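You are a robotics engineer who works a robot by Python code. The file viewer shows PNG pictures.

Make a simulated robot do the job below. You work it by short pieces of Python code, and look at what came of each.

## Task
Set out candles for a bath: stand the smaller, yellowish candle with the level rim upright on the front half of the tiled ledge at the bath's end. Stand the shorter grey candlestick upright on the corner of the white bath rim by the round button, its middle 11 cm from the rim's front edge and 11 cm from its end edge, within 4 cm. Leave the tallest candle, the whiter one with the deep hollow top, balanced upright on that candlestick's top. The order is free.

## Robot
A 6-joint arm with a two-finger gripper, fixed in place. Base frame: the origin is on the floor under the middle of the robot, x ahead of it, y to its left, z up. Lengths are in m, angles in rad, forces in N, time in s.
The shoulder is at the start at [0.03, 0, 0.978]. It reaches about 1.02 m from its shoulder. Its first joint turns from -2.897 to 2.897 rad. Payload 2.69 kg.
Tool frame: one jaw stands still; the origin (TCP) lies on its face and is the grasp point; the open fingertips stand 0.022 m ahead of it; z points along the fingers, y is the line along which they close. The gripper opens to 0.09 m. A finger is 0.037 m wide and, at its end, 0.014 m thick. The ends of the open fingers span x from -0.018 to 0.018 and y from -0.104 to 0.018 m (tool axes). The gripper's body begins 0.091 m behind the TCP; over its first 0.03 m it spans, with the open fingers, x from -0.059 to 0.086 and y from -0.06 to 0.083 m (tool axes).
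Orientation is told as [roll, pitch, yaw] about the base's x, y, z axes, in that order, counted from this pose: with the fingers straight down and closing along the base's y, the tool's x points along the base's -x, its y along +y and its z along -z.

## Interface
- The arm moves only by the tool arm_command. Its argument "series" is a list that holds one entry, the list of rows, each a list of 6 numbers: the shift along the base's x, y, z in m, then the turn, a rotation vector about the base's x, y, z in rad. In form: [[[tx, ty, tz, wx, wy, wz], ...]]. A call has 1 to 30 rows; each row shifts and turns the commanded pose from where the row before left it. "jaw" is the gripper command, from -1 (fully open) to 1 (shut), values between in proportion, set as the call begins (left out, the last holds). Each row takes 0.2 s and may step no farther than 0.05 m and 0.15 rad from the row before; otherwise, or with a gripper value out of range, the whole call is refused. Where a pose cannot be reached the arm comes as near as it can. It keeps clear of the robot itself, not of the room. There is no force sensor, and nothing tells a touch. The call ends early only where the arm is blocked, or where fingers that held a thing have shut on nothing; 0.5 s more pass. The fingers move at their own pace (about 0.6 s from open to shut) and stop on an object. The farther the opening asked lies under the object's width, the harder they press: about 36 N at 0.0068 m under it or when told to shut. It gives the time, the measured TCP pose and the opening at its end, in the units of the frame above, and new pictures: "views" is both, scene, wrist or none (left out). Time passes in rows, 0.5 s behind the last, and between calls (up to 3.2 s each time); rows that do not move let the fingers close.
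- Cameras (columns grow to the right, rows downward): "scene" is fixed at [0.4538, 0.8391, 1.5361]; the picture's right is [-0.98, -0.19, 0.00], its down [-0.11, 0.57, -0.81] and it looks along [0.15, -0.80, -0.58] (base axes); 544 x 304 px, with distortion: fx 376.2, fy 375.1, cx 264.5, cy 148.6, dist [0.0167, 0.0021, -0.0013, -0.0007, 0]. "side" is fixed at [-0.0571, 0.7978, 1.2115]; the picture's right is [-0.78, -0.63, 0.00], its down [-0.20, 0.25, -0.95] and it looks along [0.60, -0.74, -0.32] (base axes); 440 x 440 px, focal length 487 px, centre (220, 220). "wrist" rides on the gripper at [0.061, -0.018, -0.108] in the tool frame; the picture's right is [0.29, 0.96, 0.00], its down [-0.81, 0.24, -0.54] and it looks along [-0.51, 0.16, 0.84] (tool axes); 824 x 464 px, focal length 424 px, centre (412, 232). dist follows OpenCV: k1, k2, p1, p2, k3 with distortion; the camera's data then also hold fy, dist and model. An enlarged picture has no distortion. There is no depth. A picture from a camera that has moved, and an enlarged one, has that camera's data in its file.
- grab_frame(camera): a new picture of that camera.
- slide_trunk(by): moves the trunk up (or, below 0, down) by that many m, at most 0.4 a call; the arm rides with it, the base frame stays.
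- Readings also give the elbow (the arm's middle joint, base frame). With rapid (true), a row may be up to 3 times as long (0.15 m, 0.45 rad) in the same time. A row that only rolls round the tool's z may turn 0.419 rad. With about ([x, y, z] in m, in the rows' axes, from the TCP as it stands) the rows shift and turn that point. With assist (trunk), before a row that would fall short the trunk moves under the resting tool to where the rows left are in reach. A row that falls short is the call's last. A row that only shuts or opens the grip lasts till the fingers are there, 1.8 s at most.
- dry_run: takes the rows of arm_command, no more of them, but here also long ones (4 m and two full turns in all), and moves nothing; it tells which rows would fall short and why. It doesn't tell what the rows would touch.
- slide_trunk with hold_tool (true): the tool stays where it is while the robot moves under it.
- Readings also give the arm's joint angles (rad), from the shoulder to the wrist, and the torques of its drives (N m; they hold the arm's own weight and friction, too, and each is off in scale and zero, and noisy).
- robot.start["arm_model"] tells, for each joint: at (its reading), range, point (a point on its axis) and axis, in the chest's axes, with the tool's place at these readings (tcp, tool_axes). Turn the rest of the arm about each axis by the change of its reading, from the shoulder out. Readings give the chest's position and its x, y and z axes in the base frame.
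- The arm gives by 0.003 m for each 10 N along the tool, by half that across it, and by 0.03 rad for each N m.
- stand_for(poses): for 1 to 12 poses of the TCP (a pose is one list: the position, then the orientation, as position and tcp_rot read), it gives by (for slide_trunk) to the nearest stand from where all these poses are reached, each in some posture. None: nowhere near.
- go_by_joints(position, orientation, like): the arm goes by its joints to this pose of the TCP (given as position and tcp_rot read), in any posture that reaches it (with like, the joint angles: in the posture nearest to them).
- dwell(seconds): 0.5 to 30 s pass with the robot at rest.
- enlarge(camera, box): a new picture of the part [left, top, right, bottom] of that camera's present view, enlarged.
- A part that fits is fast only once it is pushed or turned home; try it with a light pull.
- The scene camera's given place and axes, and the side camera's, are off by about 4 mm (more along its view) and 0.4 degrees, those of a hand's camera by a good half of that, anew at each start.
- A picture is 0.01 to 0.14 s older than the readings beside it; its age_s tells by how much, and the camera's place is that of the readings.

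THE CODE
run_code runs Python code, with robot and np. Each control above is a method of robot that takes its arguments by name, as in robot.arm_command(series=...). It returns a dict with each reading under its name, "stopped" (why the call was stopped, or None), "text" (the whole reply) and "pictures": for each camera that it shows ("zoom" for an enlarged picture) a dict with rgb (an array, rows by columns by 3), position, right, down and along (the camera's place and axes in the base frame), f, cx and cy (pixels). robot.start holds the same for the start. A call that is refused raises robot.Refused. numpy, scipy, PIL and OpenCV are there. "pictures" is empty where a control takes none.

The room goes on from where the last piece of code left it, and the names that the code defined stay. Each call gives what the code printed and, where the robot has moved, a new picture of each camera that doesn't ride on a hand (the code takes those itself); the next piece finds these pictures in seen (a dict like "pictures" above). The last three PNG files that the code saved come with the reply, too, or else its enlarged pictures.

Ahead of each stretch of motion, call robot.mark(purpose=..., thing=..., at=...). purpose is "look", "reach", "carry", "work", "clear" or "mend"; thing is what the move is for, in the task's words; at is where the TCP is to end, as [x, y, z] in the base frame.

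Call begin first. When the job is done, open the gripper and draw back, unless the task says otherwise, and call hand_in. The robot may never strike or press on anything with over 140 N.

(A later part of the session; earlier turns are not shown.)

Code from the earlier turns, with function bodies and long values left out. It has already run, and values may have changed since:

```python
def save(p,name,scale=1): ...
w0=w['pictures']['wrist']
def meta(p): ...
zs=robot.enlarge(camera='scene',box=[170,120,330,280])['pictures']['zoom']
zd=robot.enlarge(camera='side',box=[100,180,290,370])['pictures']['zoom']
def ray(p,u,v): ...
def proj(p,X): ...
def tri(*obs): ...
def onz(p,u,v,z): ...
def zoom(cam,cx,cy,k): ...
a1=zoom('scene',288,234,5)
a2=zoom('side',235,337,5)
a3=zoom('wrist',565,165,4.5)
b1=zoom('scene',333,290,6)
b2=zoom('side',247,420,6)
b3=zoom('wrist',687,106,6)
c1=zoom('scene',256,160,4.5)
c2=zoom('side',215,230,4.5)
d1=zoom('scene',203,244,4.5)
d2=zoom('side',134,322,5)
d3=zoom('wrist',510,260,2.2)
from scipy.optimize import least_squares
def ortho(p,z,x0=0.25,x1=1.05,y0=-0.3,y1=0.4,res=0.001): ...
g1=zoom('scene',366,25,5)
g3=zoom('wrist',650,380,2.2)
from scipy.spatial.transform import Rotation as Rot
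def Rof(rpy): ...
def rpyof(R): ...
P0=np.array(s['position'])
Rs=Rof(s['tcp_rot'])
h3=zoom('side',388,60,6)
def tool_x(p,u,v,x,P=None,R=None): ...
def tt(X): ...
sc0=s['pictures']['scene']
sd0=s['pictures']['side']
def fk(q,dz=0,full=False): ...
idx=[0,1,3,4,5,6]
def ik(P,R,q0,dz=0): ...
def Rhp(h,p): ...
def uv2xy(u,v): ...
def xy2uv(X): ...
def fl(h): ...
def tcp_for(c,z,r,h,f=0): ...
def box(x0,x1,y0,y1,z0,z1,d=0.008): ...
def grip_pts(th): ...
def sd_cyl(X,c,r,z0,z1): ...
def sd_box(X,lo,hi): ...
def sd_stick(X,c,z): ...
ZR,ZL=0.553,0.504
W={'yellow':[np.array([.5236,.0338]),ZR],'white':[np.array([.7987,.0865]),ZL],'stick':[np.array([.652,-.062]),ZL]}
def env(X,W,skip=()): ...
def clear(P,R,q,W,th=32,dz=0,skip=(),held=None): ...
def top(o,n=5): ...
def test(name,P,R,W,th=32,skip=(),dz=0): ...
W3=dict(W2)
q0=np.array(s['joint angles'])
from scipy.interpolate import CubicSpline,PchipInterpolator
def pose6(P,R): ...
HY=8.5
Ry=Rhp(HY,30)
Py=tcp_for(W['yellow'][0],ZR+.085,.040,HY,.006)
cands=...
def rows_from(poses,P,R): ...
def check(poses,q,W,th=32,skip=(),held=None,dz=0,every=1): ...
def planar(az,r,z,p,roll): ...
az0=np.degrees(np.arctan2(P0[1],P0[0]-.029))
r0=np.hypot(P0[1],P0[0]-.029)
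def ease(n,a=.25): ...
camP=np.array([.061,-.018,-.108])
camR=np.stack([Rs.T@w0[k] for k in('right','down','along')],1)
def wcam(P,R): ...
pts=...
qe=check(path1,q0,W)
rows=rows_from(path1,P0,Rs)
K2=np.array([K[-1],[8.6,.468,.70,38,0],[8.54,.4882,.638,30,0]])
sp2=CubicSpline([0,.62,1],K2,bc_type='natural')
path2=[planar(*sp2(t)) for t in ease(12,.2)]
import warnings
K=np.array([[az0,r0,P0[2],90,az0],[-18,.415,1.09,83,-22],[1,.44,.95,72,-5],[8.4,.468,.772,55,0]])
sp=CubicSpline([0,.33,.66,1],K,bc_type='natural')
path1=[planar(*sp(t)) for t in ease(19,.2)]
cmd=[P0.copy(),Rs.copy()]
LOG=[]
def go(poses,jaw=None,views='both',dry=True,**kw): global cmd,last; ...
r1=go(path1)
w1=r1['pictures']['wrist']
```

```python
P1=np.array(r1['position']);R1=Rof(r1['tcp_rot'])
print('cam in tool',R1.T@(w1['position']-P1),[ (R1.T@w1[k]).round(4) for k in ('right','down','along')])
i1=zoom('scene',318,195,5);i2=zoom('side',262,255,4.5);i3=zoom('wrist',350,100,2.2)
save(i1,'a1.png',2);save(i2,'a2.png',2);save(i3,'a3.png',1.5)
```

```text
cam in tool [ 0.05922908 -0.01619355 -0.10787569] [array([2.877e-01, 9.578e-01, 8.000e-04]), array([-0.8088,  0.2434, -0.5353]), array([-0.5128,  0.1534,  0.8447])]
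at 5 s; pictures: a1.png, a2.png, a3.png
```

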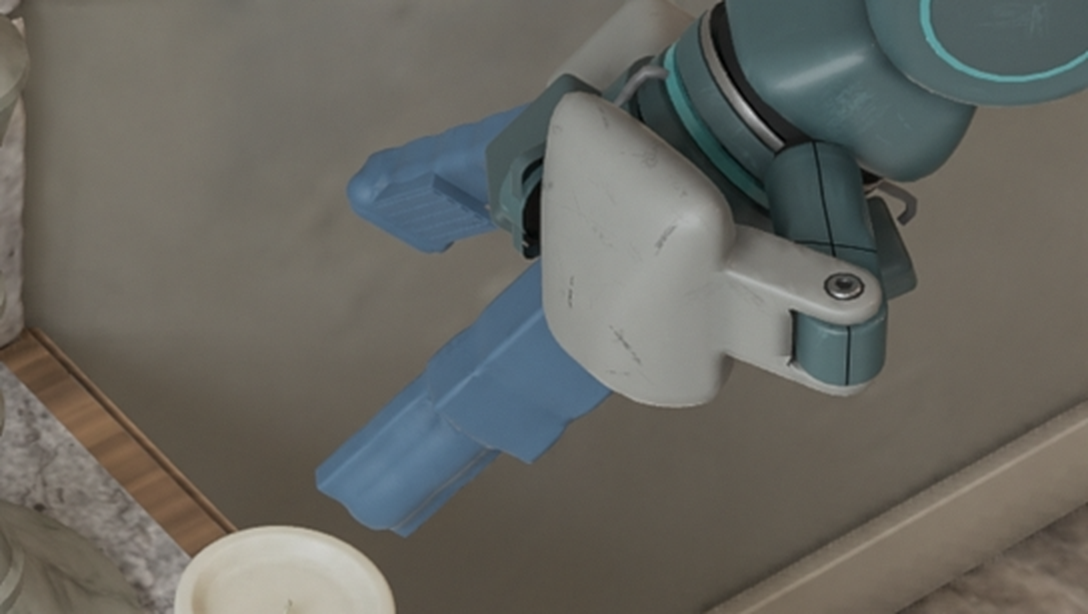

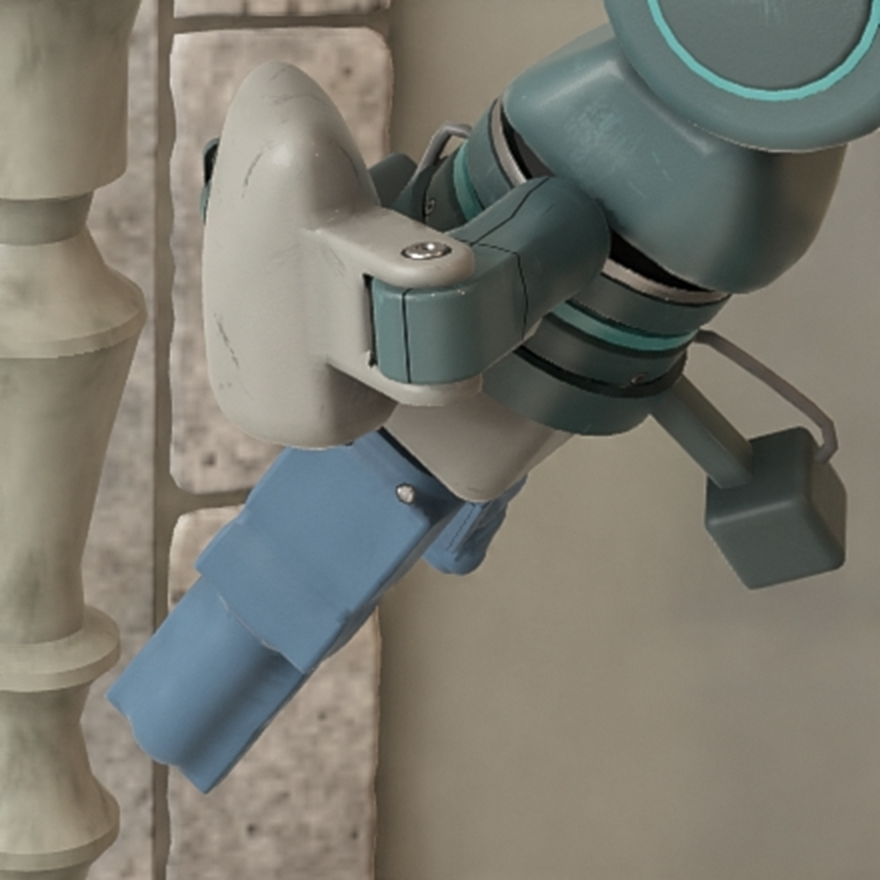

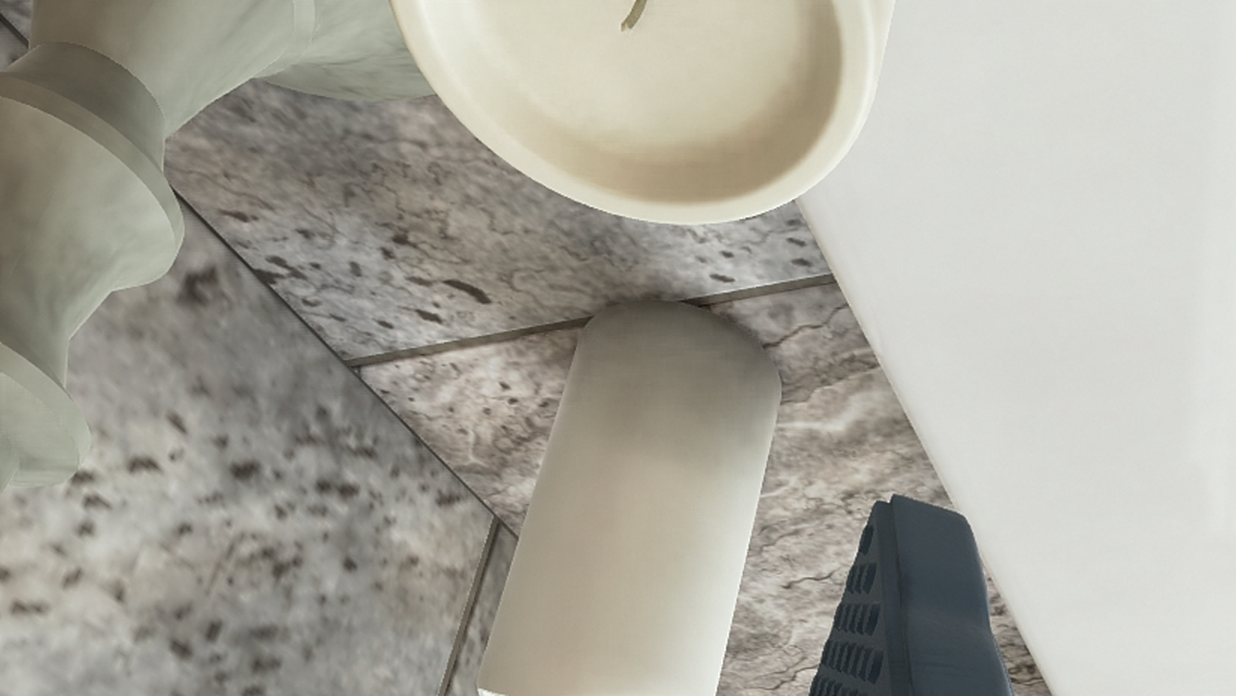

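```python
def camkind(p):
    if np.allclose(p['position'],sc0['position']): return 'scene'
    if np.allclose(p['position'],sd0['position']): return 'side'
    return 'wrist'
def orth(A): U,_,V=np.linalg.svd(A);return U@V
def axes(p): return orth(np.stack([p['right'],p['down'],p['along']],1))
camR=orth(Rs.T@axes(w0)+R1.T@axes(w1))
ST=[(P0,Rs,w0),(P1,R1,w1)]
OB=[]
def ob(name,*l):
    for p,u,v,sc,st in l: OB.append((name,p,u/sc,v/sc,st))
ob('wickb',(a1,585,231,2,0),(a2,430,246,2,0),(a3,512,336,1,0))
ob('wickt',(a1,589,211,2,0),(a2,437,213,2,0),(a3,521,341,1,0),(i3,626,28,1.5,1))
ob('ytop',(a1,584,215,2,0),(a2,429,219,2,0),(a3,520,341,1,0))
ob('button',(b1,557,513,2,0),(b2,445,656,2,0),(b3,435,247,1,0))
ob('stop',(c1,541,135,2,0),(c2,449,127,2,0))
ob('wbtn',(d1,460,447,2,0),(d2,293,599,2,0))
ob('L_grout',(d1,248,292,2,0),(d2,235,430,2,0),(i3,498,517,1.5,1))
ob('L_squig',(d1,181,428,2,0),(d2,44,535,2,0))
ob('L_blob',(d1,928,410,2,0),(d3,695,205,1.5,0))
ob('L_spot',(d1,443,522,2,0),(d2,248,707,2,0))
ob('L_comma',(d2,672,546,2,0),(i3,468,291,1.5,1))
ob('L_m2',(d2,647,504,2,0),(i3,428,316,1.5,1))
ob('L_m3',(d2,760,409,2,0),(i3,266,276,1.5,1))
ob('wallblob',(d1,632,75,2,0),(d2,832,313,2,0),(i3,198,285,1.5,1))
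ob('wallT',(w1,413,423,1.5,1),(zd,18,181,1,0),(zs,101,157,1,0))
ob('wallT2',(w1,339,658,1.5,1),(zd,7,27,1,0),(zs,82,68,1,0))
ob('T_tipn',(g1,570,418,2,0),(h3,402,795,2,0),(i1,405,537,2,1),(i2,206,793,2,1),(i3,965,517,1.5,1))
ob('T_tipf',(g1,460,411,2,0),(h3,232,787,2,0),(i1,318,487,2,1),(i2,108,697,2,1))
ob('T_step',(g1,604,254,2,0),(h3,412,497,2,0),(i1,529,463,2,1),(i2,305,673,2,1),(w1,792,389,1.5,1))
ob('T_screw',(g1,607,61,2,0),(h3,395,175,2,0),(i2,406,492,2,1))
def rv(x): return Rot.from_rotvec(x).as_matrix()
CAL={'scene':np.zeros(6),'side':np.zeros(6),'wrist':np.zeros(6),'st':[np.zeros(6)]*30}
def stpose(i,C=None):
    C=C or CAL;d=C['st'][i];return ST[i][0]+d[:3],rv(d[3:])@ST[i][1]
def fix(p,st=0,C=None):
    C=C or CAL;k=camkind(p);d=C[k];p=dict(p)
    if k=='wrist':
        P,R=stpose(st,C);pos=P+R@(camP+d[:3]);A=R@rv(d[3:])@camR
    else:
        A0=axes(p);pos=p['position']+A0@d[:3];A=rv(d[3:])@A0
    p.update(position=pos,right=A[:,0],down=A[:,1],along=A[:,2]);return p
def bundle():
    global CAL,PT
    names=sorted({o[0] for o in OB});n=len(ST)
    X0=[]
    for nm in names:
        l=[o for o in OB if o[0]==nm]
        if nm.startswith('T_'): X0.append([0,0.01,0])
        else: X0.append(tri(*[(o[1],o[2],o[3]) for o in l])[0])
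    def unpack(x):
        C={'scene':x[:6],'side':x[6:12],'wrist':x[12:18],'st':list(x[18:18+6*n].reshape(n,6))+[np.zeros(6)]*30}
        return C,dict(zip(names,x[19+6*n:].reshape(-1,3))),x[18+6*n]
    def f(x,rep=False):
        C,X,zl=unpack(x);r=[]
        for k in('scene','side'): r+=list(C[k]/[.003,.003,.006,.005,.005,.005])
        r+=list(C['wrist']/[.002,.002,.002,.003,.003,.003])
        for i in range(n):
            r+=list(C['st'][i]/[.001,.001,.001,.0015,.0015,.0015])
            P,R=stpose(i,C);w=ST[i][2]
            r+=list((P+R@camP-w['position'])/.001)+list(Rot.from_matrix(R@camR@axes(w).T).as_rotvec()/.0015)
        for nm,p,u,v,st in OB:
            Y=X[nm]
            if nm.startswith('T_'): P,R=stpose(st,C);Y=P+R@Y
            pp=fix(p,st,C);e=proj(pp,Y)[0]-[u,v];dist=np.linalg.norm(Y-pp['position'])
            sg=np.hypot(.7,p['f']*.0005/dist);r+=list(e/sg)
            if rep and np.abs(e/sg).max()>1.8: print(' res',nm,camkind(p),st,e.round(1))
        for nm in names:
            if nm.startswith('L_'): r.append((X[nm][2]-zl)/.0005)
        r+=[(X['T_tipn'][0]+X['T_tipf'][0])/.0005,(X['T_tipn'][2]-.022)/.001,(X['T_tipf'][2]-.022)/.001,(X['T_tipn'][1]-X['T_tipf'][1])/.0005]
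        return np.array(r)
    x0=np.r_[np.zeros(18+6*n),.504,np.ravel(X0)]
    R_=least_squares(f,x0,loss='soft_l1',x_scale=.001,max_nfev=40)
    CAL,PT,zl=unpack(R_.x);f(R_.x,True)
    sd=np.sqrt(np.diag(np.linalg.inv(R_.jac.T@R_.jac)))
    print('cost',R_.cost,'zl',zl,sd[18+6*n])
    for k in('scene','side','wrist'):print(k,CAL[k].round(4))
    for i in range(n):print(i,CAL['st'][i].round(4))
    for j,nm in enumerate(names):print(nm,PT[nm].round(4),xy2uv(PT[nm]).round(4),sd[19+6*n+3*j:22+6*n+3*j].round(4))
bundle()
def circ(p,pts,z,sc=1):
    X=np.array([onz(p,u/sc,v/sc,z)[:2] for u,v in pts])
    r=least_squares(lambda a:np.linalg.norm(X-a[:2],axis=1)-a[2],np.r_[X.mean(0),.03]);return r.x.round(4),np.abs(r.fun).max().round(4)
print(circ(fix(i3,1),[(391,0),(440,97),(500,155),(600,207),(700,224),(795,199),(850,145),(880,70)],PT['ytop'][2]-.001,1.5))
```

```text
res wallblob side 0 [-0.2  6.7]
cost 19.617443150119698 zl 0.4998283141098143 0.0019685814079090946
scene [-0.0017  0.0015 -0.0017  0.0017  0.0045  0.0073]
side [ 0.0003  0.0004  0.0014  0.0023 -0.001   0.002 ]
wrist [ 0.0014 -0.0007  0.0015 -0.0005  0.0005 -0.    ]
0 [0.0002 0.0002 0.0008 0.0006 0.0001 0.0002]
1 [ 0.001   0.0005  0.0005 -0.0004  0.0001 -0.0005]
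L_blob [0.672  0.0513 0.4999] [ 0.5115 -0.4389] [0.0016 0.0025 0.002 ]
L_comma [0.8037 0.0122 0.4998] [ 0.577  -0.5597] [0.002  0.0026 0.002 ]
L_grout [0.9439 0.048  0.5001] [ 0.7014 -0.6335] [0.0024 0.0027 0.002 ]
L_m2 [0.8253 0.0011 0.4998] [ 0.5843 -0.5828] [0.0021 0.0026 0.002 ]
L_m3 [ 0.8382 -0.0556  0.4996] [ 0.5534 -0.6321] [0.0022 0.0027 0.002 ]
L_spot [0.8332 0.1336 0.4998] [ 0.6836 -0.4947] [0.002  0.0026 0.002 ]
L_squig [0.9427 0.1142 0.4997] [ 0.7473 -0.5859] [0.0024 0.0028 0.002 ]
T_screw [ 0.0087  0.0233 -0.0841] [0.0226 0.0103] [0.0005 0.0023 0.0008]
T_step [ 0.0168  0.0217 -0.0304] [0.0272 0.0034] [0.0004 0.002  0.0008]
T_tipf [-0.0159  0.0099  0.0218] [-0.0043  0.0182] [0.0003 0.002  0.0007]
T_tipn [0.0159 0.0098 0.0219] [ 0.0182 -0.0043] [0.0003 0.002  0.0007]
button [0.3777 0.1855 0.5578] [ 0.3983 -0.1359] [0.0012 0.0023 0.0015]
stop [ 0.6588 -0.0631  0.8954] [ 0.4212 -0.5105] [0.0013 0.0026 0.0013]
wallT [0.944  0.0495 0.6938] [ 0.7025 -0.6325] [0.0023 0.0027 0.0018]
wallT2 [0.9438 0.0482 0.8785] [ 0.7014 -0.6333] [0.0021 0.0026 0.0014]
wallblob [ 0.8245 -0.0714  0.5234] [ 0.5325 -0.6335] [0.0022 0.0027 0.0022]
wbtn [0.8285 0.1204 0.5269] [ 0.6709 -0.5007] [0.0021 0.0028 0.0022]
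wickb [0.5254 0.0352 0.6574] [ 0.3963 -0.3466] [0.0012 0.0023 0.0013]
wickt [0.5238 0.0344 0.6657] [ 0.3948 -0.3461] [0.0011 0.0022 0.0013]
ytop [0.525  0.0353 0.6641] [ 0.3962 -0.3463] [0.0011 0.0022 0.0013]
(array([0.5263, 0.0353, 0.0341]), np.float64(0.0003))
at 5 s; pictures: none, as the robot has not moved
```

```python
Pc,Rc=stpose(1)
for x in (.014,.016,.018):
    print(x,[tool_x(fix(w1,1),u/1.5,v/1.5,sx*x,Pc,Rc) for u,v,sx in((643,230,1),(661,430,1),(596,568,-1))])
yc=np.array([.5257,.0353])
for z in (0.546,0.549,0.552):
    print(z,[np.round(np.linalg.norm(onz(fix(p),u,v,z)[:2]-PT['ytop'][:2]),4) for p,u,v in ((a1,570/2,542/2),(a2,428/2,746/2),(a3,385,152))])
# button ring foot
for z in (.546,.549,.552): print(z,np.linalg.norm(onz(fix(b2),445/2,813/2,z)[:2]-PT['button'][:2]),np.linalg.norm(onz(fix(b2),283/2,700/2,z)-onz(fix(b2),607/2,700/2,z))/2)
ZR,ZL=.549,.500
W={'yellow':[yc,ZR],'white':[np.array([.800,.092]),ZL],'stick':[np.array([.658,-.062]),ZL]}
Py=tcp_for(yc,ZR+.086,.0365,HY,.006);print(Py)
def spline_path(keys,ts,n,a=.25):
    sp=CubicSpline(ts,np.array(keys,float),bc_type='natural') if len(keys)>2 else (lambda t:np.array(keys[0])*(1-t)+np.array(keys[1])*t)
    return [(sp(t)[:3],Rhp(*sp(t)[3:5])) for t in ease(n,a)]
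F,L=fl(HY)
path2=spline_path([[*cmd[0],8.4,55],[*(Py-F*.014+L*.004+[0,0,.055]),HY,38],[*Py,HY,30]],[0,.6,1],11)
check(path2,r1['joint angles'],W)
print(robot.dry_run(series=[rows_from(path2,*cmd)])['text'])
```

```text
0.014 [array([0.014 , 0.0016, 0.0236]), array([ 0.014 ,  0.0016, -0.0437]), array([-0.014 ,  0.0008, -0.0437])]
0.016 [array([0.016 , 0.0007, 0.0182]), array([ 0.016 ,  0.0007, -0.0463]), array([-0.016 ,  0.0013, -0.0421])]
0.018 [array([ 0.018 , -0.0001,  0.0128]), array([ 0.018 , -0.0001, -0.0489]), array([-0.018 ,  0.0018, -0.0404])]
0.546 [np.float64(0.0311), np.float64(0.027), np.float64(0.0307)]
0.549 [np.float64(0.0335), np.float64(0.0312), np.float64(0.0322)]
0.552 [np.float64(0.0358), np.float64(0.0354), np.float64(0.0338)]
0.546 0.021026667510949663 0.025856377788176347
0.549 0.02431541108273165 0.02573967475128389
0.552 0.02760429482115604 0.025622971714391464
[0.51437086 0.07051222 0.635     ]
0 [0.492 0.069 0.768] [-0.15  0.47  2.48  0.   -0.44 -0.  ] 0.0 [('fixed-yellow', 0.076), ('moving-yellow', 0.101), ('moving-stick', 0.109)]
1 [0.493 0.069 0.758] [-0.15  0.51  2.5   0.   -0.54 -0.  ] 0.0 [('fixed-yellow', 0.066), ('moving-yellow', 0.091), ('moving-stick', 0.11)]
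2 [0.494 0.07  0.743] [-0.15  0.59  2.51  0.01 -0.68 -0.  ] 0.0 [('fixed-yellow', 0.051), ('moving-yellow', 0.076), ('moving-stick', 0.11)]
3 [0.495 0.071 0.727] [-0.15  0.67  2.52  0.01 -0.83  0.  ] 0.0 [('fixed-yellow', 0.036), ('moving-yellow', 0.061), ('moving-stick', 0.11)]
4 [0.496 0.072 0.712] [-0.16  0.75  2.52  0.01 -0.97  0.  ] 0.0 [('fixed-yellow', 0.021), ('moving-yellow', 0.048), ('moving-stick', 0.109)]
5 [0.499 0.072 0.696] [-0.16  0.84  2.51  0.01 -1.09  0.  ] 0.0 [('fixed-yellow', 0.01), ('moving-yellow', 0.037), ('body-yellow', 0.1)]
6 [0.502 0.072 0.68 ] [-0.15  0.92  2.49  0.01 -1.2   0.  ] 0.0 [('fixed-yellow', 0.006), ('moving-yellow', 0.027), ('body-yellow', 0.087)]
7 [0.506 0.072 0.664] [-0.15  0.99  2.46  0.   -1.29  0.  ] 0.0 [('fixed-yellow', 0.005), ('moving-yellow', 0.02), ('body-yellow', 0.074)]
8 [0.51  0.071 0.649] [-0.15  1.06  2.42 -0.   -1.36 -0.  ] 0.0 [('fixed-yellow', 0.004), ('moving-yellow', 0.015), ('body-yellow', 0.062)]
9 [0.513 0.071 0.639] [-0.14  1.11  2.4  -0.   -1.4  -0.  ] 0.0 [('fixed-yellow', 0.003), ('moving-yellow', 0.012), ('body-yellow', 0.055)]
10 [0.514 0.071 0.635] [-0.14  1.12  2.39 -0.01 -1.42 -0.  ] 0.0 [('fixed-yellow', 0.003), ('moving-yellow', 0.012), ('body-yellow', 0.052)]
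every row is in reach
at 5 s; pictures: scene, side
```

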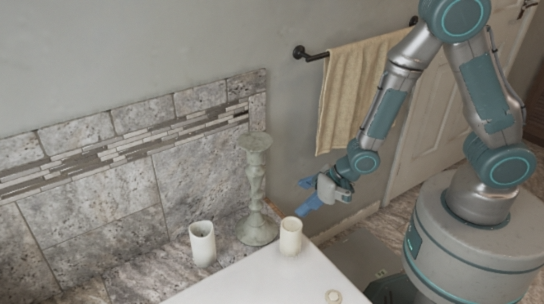

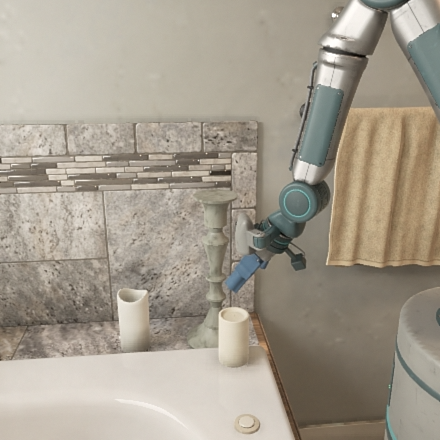

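```python
ZR=.550;W['yellow'][1]=ZR
Py=tcp_for(yc,ZR+.085,.0355,HY,.004)
path2=spline_path([[*cmd[0],8.4,55],[*(Py-F*.014+L*.005+[0,0,.055]),HY,38],[*Py,HY,30]],[0,.6,1],10)
robot.mark(purpose='reach',thing='smaller yellowish candle',at=[float(x) for x in Py])
r2=go(path2)
w2=r2['pictures']['wrist'];save(w2,'w.png',1.5)
j1=zoom('scene',305,228,5);j2=zoom('side',252,325,4.5)
save(j1,'a1.png',2);save(j2,'a2.png',2)
```

```text
t: 7.4
position: [0.5139, 0.0712, 0.6369]
tcp_rot: [-0.007, -1.047, 0.159]
grip_width: 0.0898
joint angles: [-0.14, 1.121, 0.0, 2.4, -0.009, -1.431, -0.007]
joint torques: [0.57, -25.18, -0.21, 0.77, 0.16, -1.67, -0.01]
elbow: [0.408, 0.0548, 1.1166]
joints allow a turn about the tool's z of: [2.967, -2.967]
trunk travel left (down, up): [-0.047, 0.493]
chest position: [0.0023, -0.0004, 0.979]
chest axes: [[1.0, 0.0, -0.0032], [0.0, 1.0, -0.0003], [0.0032, 0.0003, 1.0]]
stopped None err [-0.0026  0.0014  0.0019] [-0.0035 -0.0003  0.0046]
at 7 s; pictures: scene, side, w.png, a1.png, a2.png
```

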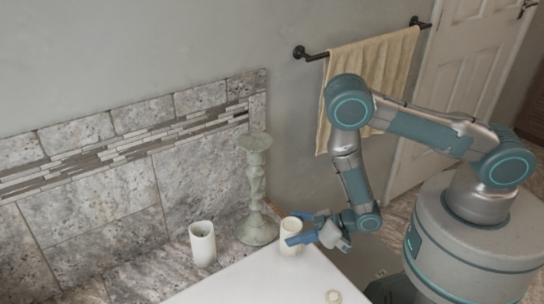

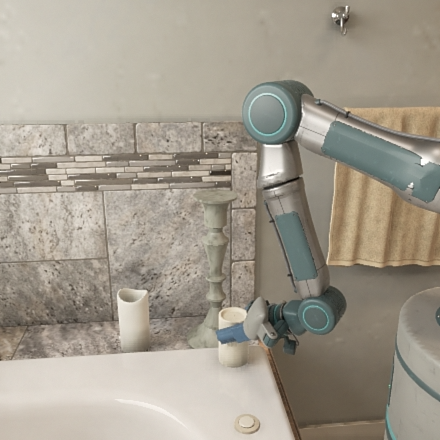

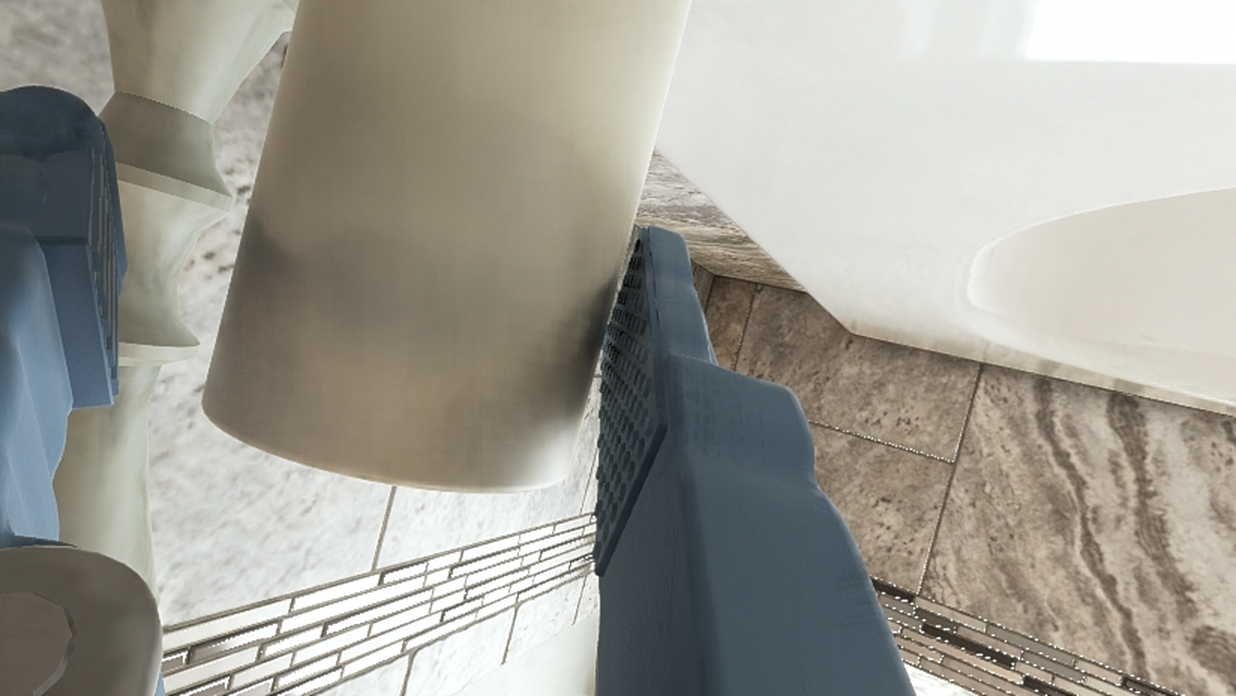

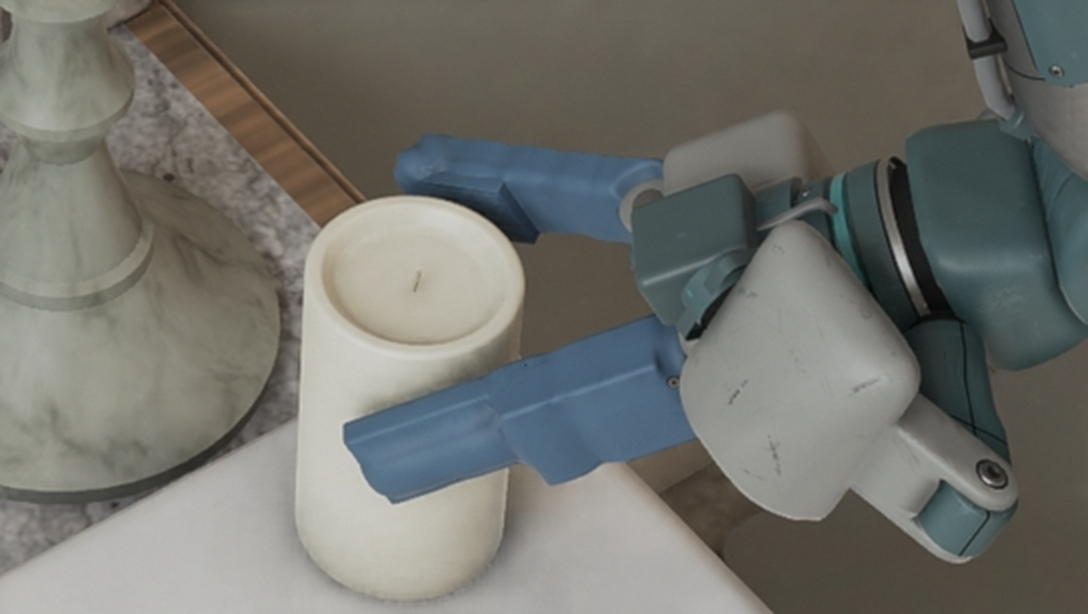

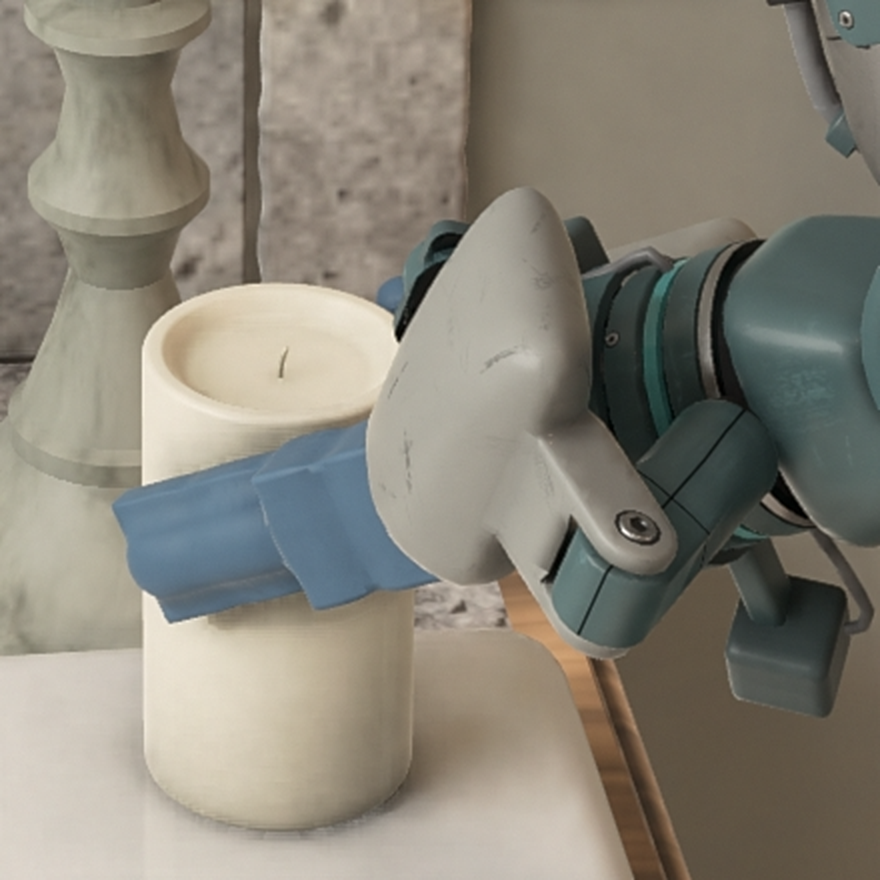

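```python
def addst(r): ST.append((np.array(r['position']),Rof(r['tcp_rot']),r['pictures']['wrist']));return len(ST)-1
addst(r2)
ob('T_tipn',(j1,391,502,2,2),(j2,168,623,2,2))
ob('T_tipf',(j1,344,438,2,2),(j2,112,505,2,2))
ob('T_step',(j1,552,485,2,2),(j2,314,610,2,2))
ob('backT',(w1,927,576,1.5,1),(w2,954,462,1.5,2))
ob('backfoot',(w1,927,474,1.5,1),(w2,980,364,1.5,2))
bundle()
def cyl_from_sil(p,left,right,rad,sc=1.5):
    ns=[];allr=[ray(p,u/sc,v/sc)[1] for u,v in left+right];m=np.mean(allr,0)
    for e in (left,right):
        n=np.cross(ray(p,e[0][0]/sc,e[0][1]/sc)[1],ray(p,e[1][0]/sc,e[1][1]/sc)[1]);n/=np.linalg.norm(n);ns.append(n*np.sign(n@m))
    a=np.cross(*ns);a/=np.linalg.norm(a)*np.sign(a[2])
    return p['position']+np.linalg.solve(np.array(ns+[a]),[rad,rad,0]),a
c,a=cyl_from_sil(fix(w2,2),[(299,0),(203,395)],[(691,0),(572,460)],.034)
Pc,Rc=stpose(2);print(c,a,'fwd',(c-Pc)@F,'left',(c-Pc)@L,Pc)
print('ledge back corner',xy2uv(onz(fix(w2,2),712/1.5,275/1.5,ZL)),xy2uv(onz(fix(g3),440/1.2,441/1.2,ZL)))
print('ledge front',xy2uv(onz(fix(a3),0,152,ZL)),xy2uv(onz(fix(a2),683/2,520/2,ZL)))
print('cam low corner',tool_x(fix(j2),826/2,716/2,.088,Pc,Rc))
```

```text
res wallblob side 0 [-0.2  6.9]
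 res backfoot wrist 1 [-1.4  0.1]
cost 26.940375368230114 zl 0.5000266977729796 0.0015563382054767669
scene [-0.0022  0.0011 -0.0021  0.002   0.0042  0.0067]
side [ 0.0002  0.0001  0.0013  0.0027 -0.0014  0.0018]
wrist [ 0.0014 -0.0007  0.0014 -0.001   0.0002  0.0004]
0 [0.0001 0.0002 0.0007 0.0005 0.0001 0.0002]
1 [ 0.0012  0.0006  0.0005 -0.0004 -0.0001 -0.0011]
2 [ 0.     -0.0007  0.0005  0.0007 -0.0015 -0.0002]
L_blob [0.6723 0.0516 0.5001] [ 0.5119 -0.4389] [0.0013 0.0024 0.0016]
L_comma [0.804  0.0123 0.5   ] [ 0.5772 -0.5598] [0.0017 0.0024 0.0016]
L_grout [0.9443 0.048  0.5003] [ 0.7017 -0.6338] [0.0019 0.0025 0.0016]
L_m2 [0.8256 0.0011 0.5   ] [ 0.5846 -0.583 ] [0.0018 0.0025 0.0016]
L_m3 [ 0.8385 -0.0555  0.4998] [ 0.5536 -0.6322] [0.0019 0.0026 0.0016]
L_spot [0.8335 0.1337 0.5   ] [ 0.6839 -0.4949] [0.0017 0.0024 0.0016]
L_squig [0.9431 0.1142 0.4999] [ 0.7476 -0.5861] [0.002  0.0026 0.0016]
T_screw [ 0.0088  0.0231 -0.0842] [0.0225 0.0101] [0.0005 0.0023 0.0008]
T_step [ 0.0169  0.0218 -0.0306] [0.0274 0.0034] [0.0004 0.002  0.0007]
T_tipf [-0.0159  0.0097  0.0218] [-0.0044  0.0181] [0.0003 0.002  0.0007]
T_tipn [0.0159 0.0098 0.022 ] [ 0.0182 -0.0043] [0.0003 0.002  0.0007]
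backT [1.0727 0.7551 0.6915] [ 1.2924 -0.2246] [0.0101 0.0114 0.0023]
backfoot [1.0616 0.7447 0.5547] [ 1.2773 -0.2241] [0.0103 0.012  0.0036]
button [0.378  0.1858 0.558 ] [ 0.3987 -0.1359] [0.001  0.0021 0.0012]
stop [ 0.6589 -0.0631  0.8956] [ 0.4213 -0.5106] [0.0012 0.0026 0.0012]
wallT [0.9444 0.0494 0.6941] [ 0.7027 -0.6328] [0.002  0.0026 0.0015]
wallT2 [0.9441 0.048  0.8787] [ 0.7015 -0.6336] [0.0019 0.0025 0.0012]
wallblob [ 0.8248 -0.0714  0.5235] [ 0.5327 -0.6337] [0.0018 0.0026 0.0019]
wbtn [0.8288 0.1205 0.5272] [ 0.6713 -0.5008] [0.0018 0.0026 0.0019]
wickb [0.5255 0.0354 0.6576] [ 0.3966 -0.3466] [0.001  0.0022 0.0011]
wickt [0.524  0.0346 0.6659] [ 0.395  -0.3461] [0.0009 0.0021 0.001 ]
ytop [0.5252 0.0355 0.6643] [ 0.3965 -0.3463] [0.0009 0.0022 0.0011]
[0.52520402 0.03569991 0.63624957] [1.93061440e-03 9.72715202e-04 9.99997663e-01] fwd 0.006032716443041263 left -0.03609861083391187 [0.51390185 0.07051032 0.63739691]
ledge back corner [ 1.32895568 -0.64604088] [ 1.30022554 -0.45905727]
ledge front [ 0.31235767 -0.48672373] [ 0.3131141  -0.47228102]
cam low corner [ 0.088  -0.0252 -0.1148]
at 7 s; pictures: none, as the robot has not moved
```

```python
Pg=cmd[0]-L*.0012+F*.0012+[0,0,-.0012]
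robot.mark(purpose='reach',thing='smaller yellowish candle',at=[float(x) for x in Pg])
r3=go([(Pg,cmd[1]),(Pg,cmd[1])],jaw=1)
w3=r3['pictures']['wrist'];save(w3,'w.png',1.5)
k1=zoom('scene',305,228,5);k2=zoom('side',252,325,4.5)
save(k1,'a1.png',2);save(k2,'a2.png',2)
```

```text
t: 8.7
position: [0.5149, 0.0701, 0.6362]
tcp_rot: [0.007, -1.052, 0.143]
grip_width: 0.0665
joint angles: [-0.134, 1.124, 0.0, 2.396, -0.016, -1.433, -0.003]
joint torques: [1.21, -24.4, -0.29, 0.93, 0.24, -1.1, -0.08]
elbow: [0.4081, 0.0478, 1.1168]
joints allow a turn about the tool's z of: [2.967, -2.967]
trunk travel left (down, up): [-0.047, 0.493]
chest position: [0.0021, -0.0004, 0.9791]
chest axes: [[1.0, 0.0001, -0.003], [-0.0001, 1.0, -0.0003], [0.003, 0.0003, 1.0]]
stopped None err [-0.003   0.0013  0.0024] [ 0.0041 -0.0042  0.0007]
at 9 s; pictures: scene, side, w.png, a1.png, a2.png
```

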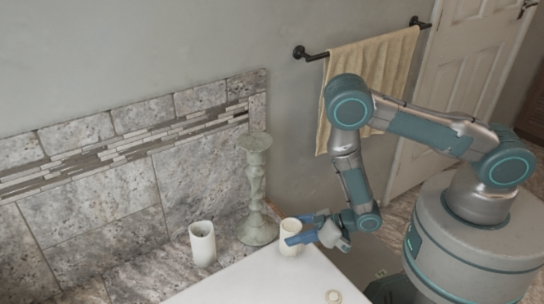

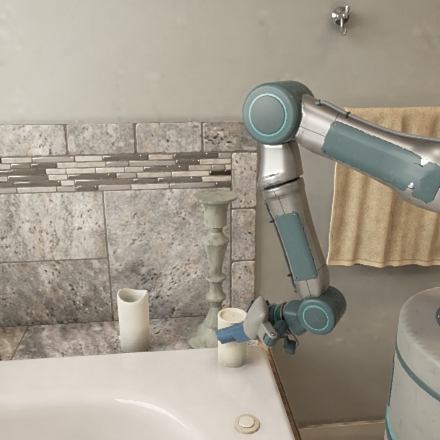

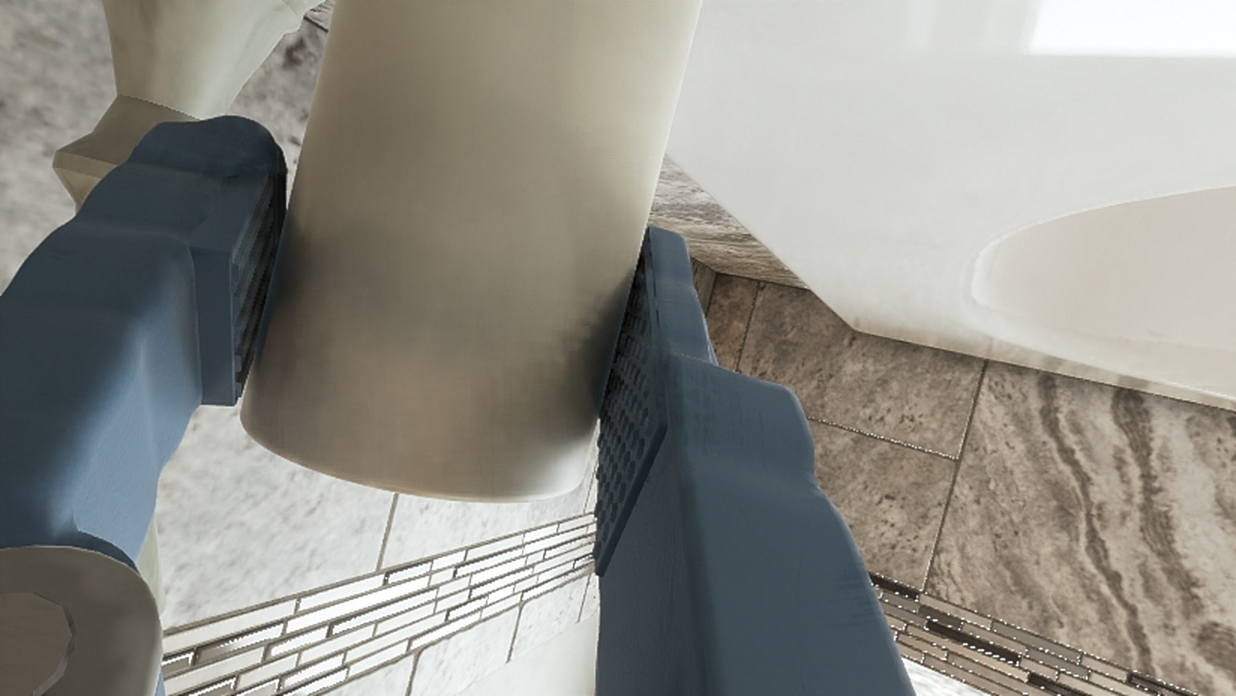

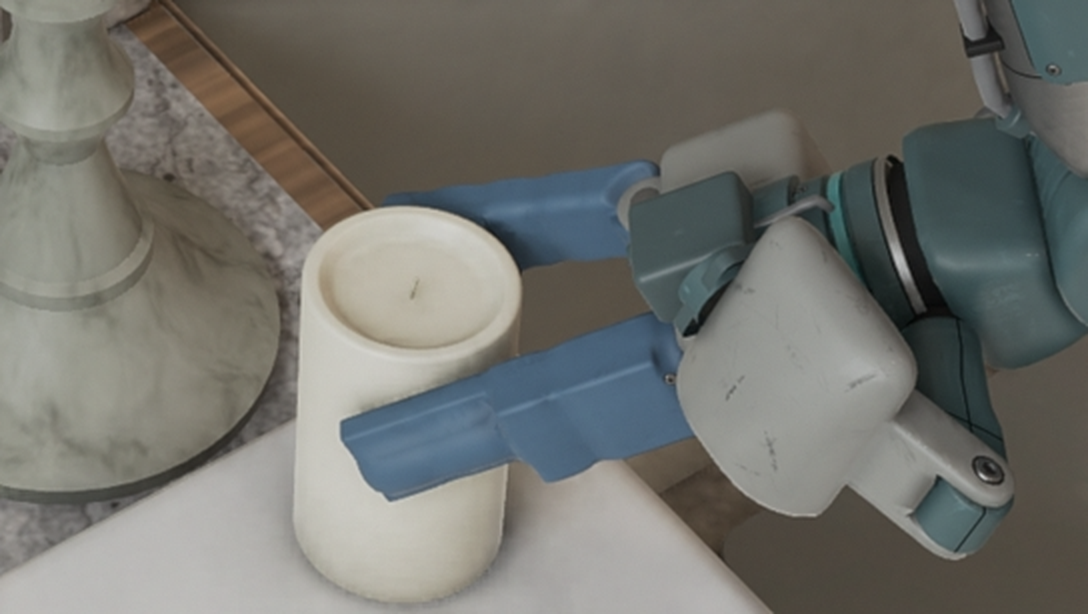

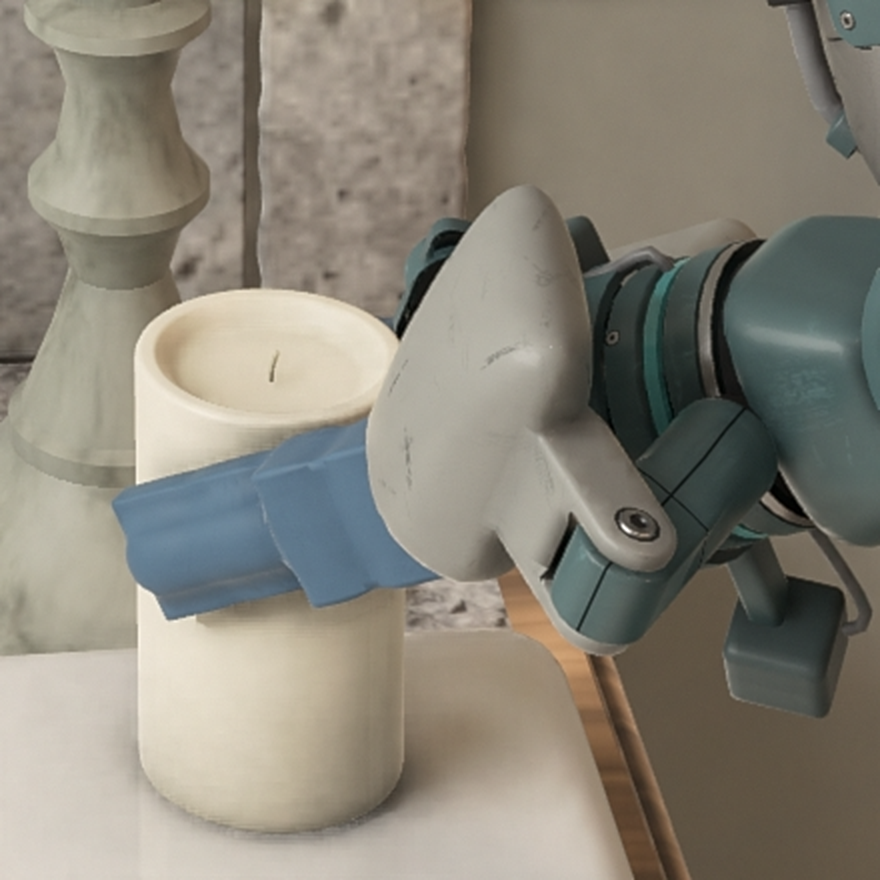

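```python
def fit_vcyl(obs,c0,r0=.035):
    # obs: (cam,u,v) silhouette points of a vertical cylinder
    Rr=[ray(p,u,v) for p,u,v in obs]
    def f(a):
        return [abs((a[0]-o[0])*d[1]-(a[1]-o[1])*d[0])/np.hypot(d[0],d[1])-a[2] for o,d in Rr]
    r=least_squares(f,[c0[0],c0[1],r0]);return r.x.round(4),np.round(r.fun,4)
wo=[(fix(d1),u/2,v/2) for u,v in((424,220),(453,400),(641,190),(667,400))]+[(fix(d2),u/2,v/2) for u,v in((274,220),(310,680),(580,200),(606,660))]+[(fix(i3,1),u/1.5,v/1.5) for u,v in((575,350),(481,680),(778,410),(718,690))]
wfit=fit_vcyl(wo,[.8,.09]);print(wfit,xy2uv(wfit[0]))
W['white'][0]=wfit[0][:2]
print('rim foot',[xy2uv(onz(fix(p),u,v,ZL)).round(4) for p,u,v in((a3,181,120),(a3,323,462),(d3,775/1.5,293/1.5),(d3,943/1.5,690/1.5))])
i=addst(r3);Pc,Rc=stpose(i)
c,a=cyl_from_sil(fix(w3,i),[(334,0),(241,405)],[(702,0),(590,465)],.034)
print(c,a,'fwd',(c-Pc)@F,'left',(c-Pc)@L)
ybot_t=Rc.T@(c+a*(ZR-c[2])/a[2]-Pc);yax_t=Rc.T@a;print(ybot_t,yax_t)
def cylpts(b,a,prof):
    e1=np.cross(a,[0,1,0]);e1/=np.linalg.norm(e1);e2=np.cross(a,e1);t=np.linspace(0,2*np.pi,32,endpoint=False)
    return np.vstack([b+a*h+r*(np.outer(np.cos(t),e1)+np.outer(np.sin(t),e2)) for r,h in prof])
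heldY=cylpts(ybot_t,yax_t,[(.034,h) for h in np.linspace(0,.115,12)])
HP=-14
def obj_path(keys,ts,n,bt,a=.25):
    sp=PchipInterpolator(ts,np.array(keys,float))
    out=[]
    for t in ease(n,a):
        k=sp(t);R=Rhp(k[3],k[4]);out.append((np.r_[uv2xy(k[0],k[1]),k[2]]-R@bt,R))
    return out
b0=cmd[0]+cmd[1]@ybot_t;u0,v0=xy2uv(b0)
UY,VY=.733,-.470
path3=obj_path([[u0,v0,b0[2],HY,30],[u0+.012,v0,ZR+.03,HY,30],[.50,-.348,ZR+.05,3,30],[.66,-.372,ZR+.05,-8,30],[.722,-.43,ZR+.04,-13,30],[UY,VY+.003,ZR+.015,HP,30],[UY,VY,ZL+.015,HP,30]],[0,.08,.27,.58,.76,.87,1],20,ybot_t,.2)
check(path3,r3['joint angles'],W,21,('yellow',),heldY)
print(robot.dry_run(series=[rows_from(path3,*cmd)])['text'])
```

```text
(array([0.8008, 0.0913, 0.0377]), array([-0.    ,  0.0004, -0.0004,  0.0005, -0.0001, -0.0001, -0.    ,
        0.    ,  0.0007, -0.0008, -0.0003,  0.0003])) [ 0.63080996 -0.50169226]
rim foot [array([ 0.3354, -0.4143]), array([ 0.5225, -0.4159]), array([ 0.6011, -0.4145]), array([ 1.0399, -0.4156])]
[0.53035228 0.04000542 0.63622617] [-0.01131511  0.0088964   0.99989641] fwd 0.010834288807620425 left -0.032048005780140054
[ 0.06897584 -0.03325845  0.05281077] [-0.86340215  0.01394873 -0.50432347]
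0 [0.519 0.07  0.64 ] [-0.14  1.11  2.39 -0.01 -1.4  -0.  ] 0.0 [('held-rim', 0.003), ('held-ledge', 0.053), ('held-stick', 0.059)]
1 [0.521 0.072 0.653] [-0.14  1.07  2.4  -0.   -1.37 -0.  ] 0.0 [('held-rim', 0.016), ('held-ledge', 0.066), ('held-stick', 0.067)]
2 [0.527 0.078 0.667] [-0.16  1.02  2.41  0.01 -1.34  0.  ] 0.0 [('held-rim', 0.03), ('held-stick', 0.076), ('held-ledge', 0.08)]
3 [0.54  0.092 0.676] [-0.21  0.99  2.39  0.07 -1.28  0.02] 0.0 [('held-rim', 0.039), ('moving-stick', 0.08), ('held-stick', 0.082)]
4 [0.56  0.113 0.683] [-0.28  0.96  2.33  0.17 -1.19  0.03] 0.0 [('held-rim', 0.046), ('moving-stick', 0.08), ('held-stick', 0.092)]
5 [0.583 0.136 0.686] [-0.34  0.95  2.25  0.28 -1.11  0.02] 0.0 [('held-rim', 0.049), ('moving-stick', 0.087), ('held-ledge', 0.099)]
6 [0.606 0.158 0.686] [-0.39  0.96  2.17  0.37 -1.03 -0.01] 0.0 [('held-rim', 0.049), ('moving-stick', 0.098), ('held-ledge', 0.099)]
7 [0.632 0.179 0.686] [-0.43  0.97  2.06  0.48 -0.95 -0.06] 0.0 [('held-rim', 0.049), ('held-white', 0.095), ('held-ledge', 0.099)]
8 [0.66  0.2   0.686] [-0.46  1.    1.95  0.59 -0.88 -0.13] 0.0 [('held-rim', 0.049), ('held-white', 0.079), ('held-ledge', 0.099)]
9 [0.689 0.219 0.686] [-0.48  1.03  1.82  0.7  -0.81 -0.21] 0.0 [('held-rim', 0.049), ('held-white', 0.068), ('moving-white', 0.087)]
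10 [0.715 0.234 0.686] [-0.5   1.07  1.7   0.82 -0.76 -0.31] 0.0 [('held-rim', 0.049), ('held-white', 0.062), ('moving-white', 0.075)]
11 [0.742 0.244 0.686] [-0.5   1.11  1.58  0.93 -0.72 -0.42] 0.0 [('held-rim', 0.049), ('held-white', 0.058), ('moving-white', 0.062)]
12 [0.774 0.247 0.683] [-0.49  1.16  1.44  1.04 -0.69 -0.54] 0.0 [('moving-white', 0.045), ('held-rim', 0.046), ('held-white', 0.051)]
13 [0.804 0.244 0.678] [-0.47  1.22  1.31  1.13 -0.65 -0.65] 0.0 [('moving-white', 0.028), ('held-rim', 0.041), ('held-white', 0.046)]
14 [0.827 0.234 0.669] [-0.44  1.27  1.21  1.18 -0.63 -0.72] 0.0 [('moving-white', 0.013), ('held-rim', 0.033), ('held-white', 0.04)]
15 [0.845 0.224 0.654] [-0.42  1.33  1.11  1.21 -0.61 -0.76] 0.0 [('moving-white', 0.005), ('held-rim', 0.026), ('held-white', 0.036)]
16 [0.847 0.222 0.636] [-0.41  1.38  1.07  1.2  -0.61 -0.76] 0.0 [('moving-white', 0.004), ('held-rim', 0.023), ('held-white', 0.035)]
17 [0.848 0.221 0.619] [-0.41  1.41  1.04  1.19 -0.61 -0.75] 0.0 [('moving-white', 0.004), ('held-rim', 0.024), ('held-ledge', 0.032)]
18 [0.848 0.221 0.607] [-0.41  1.44  1.01  1.19 -0.61 -0.75] 0.0 [('moving-white', 0.004), ('held-ledge', 0.02), ('held-rim', 0.024)]
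19 [0.848 0.221 0.601] [-0.41  1.46  1.    1.19 -0.61 -0.75] 0.0 [('moving-white', 0.004), ('held-ledge', 0.014), ('held-rim', 0.024)]
every row is in reach
at 9 s; pictures: scene, side
```

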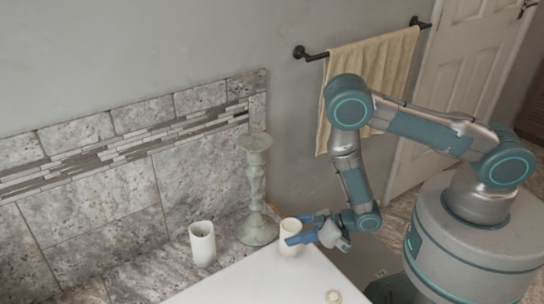

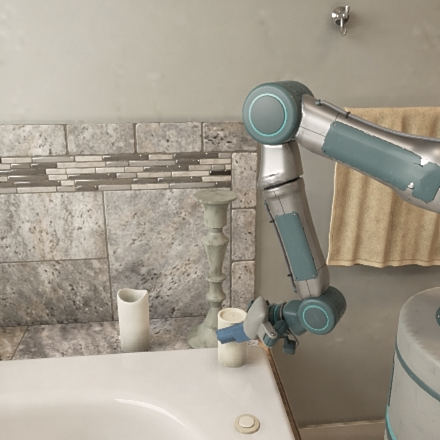

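```python
for UY,VY in((.733,-.466),(.742,-.466)):
  for h in (-25,-14,0,8,14,20):
    R=Rhp(h,30);P=np.r_[uv2xy(UY,VY),ZL]-R@ybot_t;q,e=ik(P,R,[-.3,1.4,0,1.1,.5,-.5,-.3])
    print(UY,h,q[idx].round(2),round(e,4),top(clear(P,R,q,W,26,0,('yellow',),heldY),5))
```

```text
0.733 -25 [-0.45  1.6   0.72  1.57 -0.74 -1.02] 0.0 [('held-ledge', -0.001), ('moving-white', 0.001), ('cam-rim', 0.017), ('cam2-rim', 0.02), ('held-rim', 0.02)]
0.733 -14 [-0.42  1.49  0.97  1.19 -0.61 -0.74] 0.0 [('moving-white', -0.002), ('held-ledge', -0.001), ('cam-rim', 0.017), ('cam2-rim', 0.02), ('held-rim', 0.02)]
0.733 0 [-0.35  1.42  1.16  0.62 -0.54 -0.37] 0.0 [('moving-white', -0.007), ('held-ledge', -0.001), ('cam-rim', 0.017), ('fixed-rim', 0.019), ('held-rim', 0.019)]
0.733 8 [-0.31  1.4   1.22  0.29 -0.53 -0.17] 0.0 [('moving-white', -0.01), ('held-ledge', -0.001), ('fixed-rim', 0.016), ('cam-rim', 0.017), ('held-rim', 0.019)]
0.733 14 [-0.27  1.39  1.24  0.05 -0.54 -0.03] 0.0 [('moving-white', -0.012), ('held-ledge', -0.001), ('fixed-rim', 0.014), ('cam-rim', 0.017), ('body-white', 0.019)]
0.733 20 [-0.24  1.38  1.26 -0.19 -0.55  0.1 ] 0.0 [('moving-white', -0.015), ('held-ledge', -0.001), ('body-white', 0.011), ('fixed-rim', 0.013), ('cam-rim', 0.017)]
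0.742 -25 [-0.46  1.63  0.63  1.63 -0.74 -1.09] 0.0 [('held-ledge', -0.001), ('moving-white', 0.009), ('cam-rim', 0.017), ('cam2-rim', 0.02), ('held-rim', 0.02)]
0.742 -14 [-0.42  1.51  0.92  1.24 -0.6  -0.8 ] 0.0 [('held-ledge', -0.001), ('moving-white', 0.006), ('cam-rim', 0.017), ('cam2-rim', 0.02), ('held-rim', 0.02)]
0.742 0 [-0.36  1.43  1.11  0.66 -0.52 -0.41] 0.0 [('held-ledge', -0.001), ('moving-white', -0.0), ('cam-rim', 0.017), ('fixed-rim', 0.019), ('held-rim', 0.019)]
0.742 8 [-0.32  1.41  1.18  0.32 -0.51 -0.19] 0.0 [('moving-white', -0.002), ('held-ledge', -0.001), ('fixed-rim', 0.016), ('cam-rim', 0.017), ('held-rim', 0.019)]
0.742 14 [-0.28  1.4   1.21  0.06 -0.51 -0.04] 0.0 [('moving-white', -0.004), ('held-ledge', -0.001), ('fixed-rim', 0.014), ('cam-rim', 0.017), ('held-rim', 0.019)]
0.742 20 [-0.24  1.4   1.22 -0.18 -0.53  0.1 ] 0.0 [('moving-white', -0.007), ('held-ledge', -0.001), ('fixed-rim', 0.013), ('body-white', 0.015), ('cam-rim', 0.017)]
at 9 s; pictures: none, as the robot has not moved
```

```python
P2_,R2_=stpose(2)
for x in(-.013,-.018):
  print(x,[tool_x(fix(j1),u/2,v/2,x,P2_,R2_)[1:].tolist() for u,v in((396,160),(425,135),(480,143),(530,146),(600,155),(660,160),(665,148),(775,112))])
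  print(x,[tool_x(fix(k1),u/2,v/2,x,Pc,Rc)[1:].tolist() for u,v in((385,200),(410,189),(470,185),(530,174),(600,167),(650,161))])
print('pad',[tool_x(fix(j1),u/2,v/2,-.014,P2_,R2_)[1:].tolist() for u,v in((440,192),(508,207),(500,183))],'pivot',tool_x(fix(j1),643/2,207/2,-.02,P2_,R2_))
print('wrist outer',[[tool_x(fix(w3,3),u/1.5,v/1.5,x,Pc,Rc)[1:].tolist() for u,v in((160,122),(100,180),(45,240),(0,295))] for x in(.013,.018)])
```

```text
-0.013 [[-0.1025, 0.0039], [-0.1089, -0.0068], [-0.0964, -0.0265], [-0.0872, -0.0439], [-0.0726, -0.0677], [-0.0616, -0.0875], [-0.0658, -0.0895], [-0.0645, -0.1265]]
-0.013 [[-0.0872, 0.0074], [-0.0881, -0.0017], [-0.0804, -0.0231], [-0.0759, -0.0442], [-0.0683, -0.0682], [-0.0634, -0.085]]
-0.018 [[-0.097, 0.0014], [-0.1034, -0.0093], [-0.091, -0.0288], [-0.0819, -0.0462], [-0.0674, -0.0697], [-0.0564, -0.0894], [-0.0606, -0.0915], [-0.0593, -0.1282]]
-0.018 [[-0.0818, 0.0049], [-0.0827, -0.0042], [-0.0751, -0.0254], [-0.0706, -0.0464], [-0.063, -0.0702], [-0.0581, -0.087]]
pad [[-0.0803, -0.0121], [-0.0636, -0.0357], [-0.0749, -0.0333]] pivot [-0.02   -0.0377 -0.0833]
wrist outer [[[-0.0897, 0.0119], [-0.0826, -0.0151], [-0.0771, -0.0336], [-0.073, -0.0458]], [[-0.0826, -0.0001], [-0.0762, -0.0243], [-0.0712, -0.041], [-0.0675, -0.052]]]
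at 9 s; pictures: none, as the robot has not moved
```

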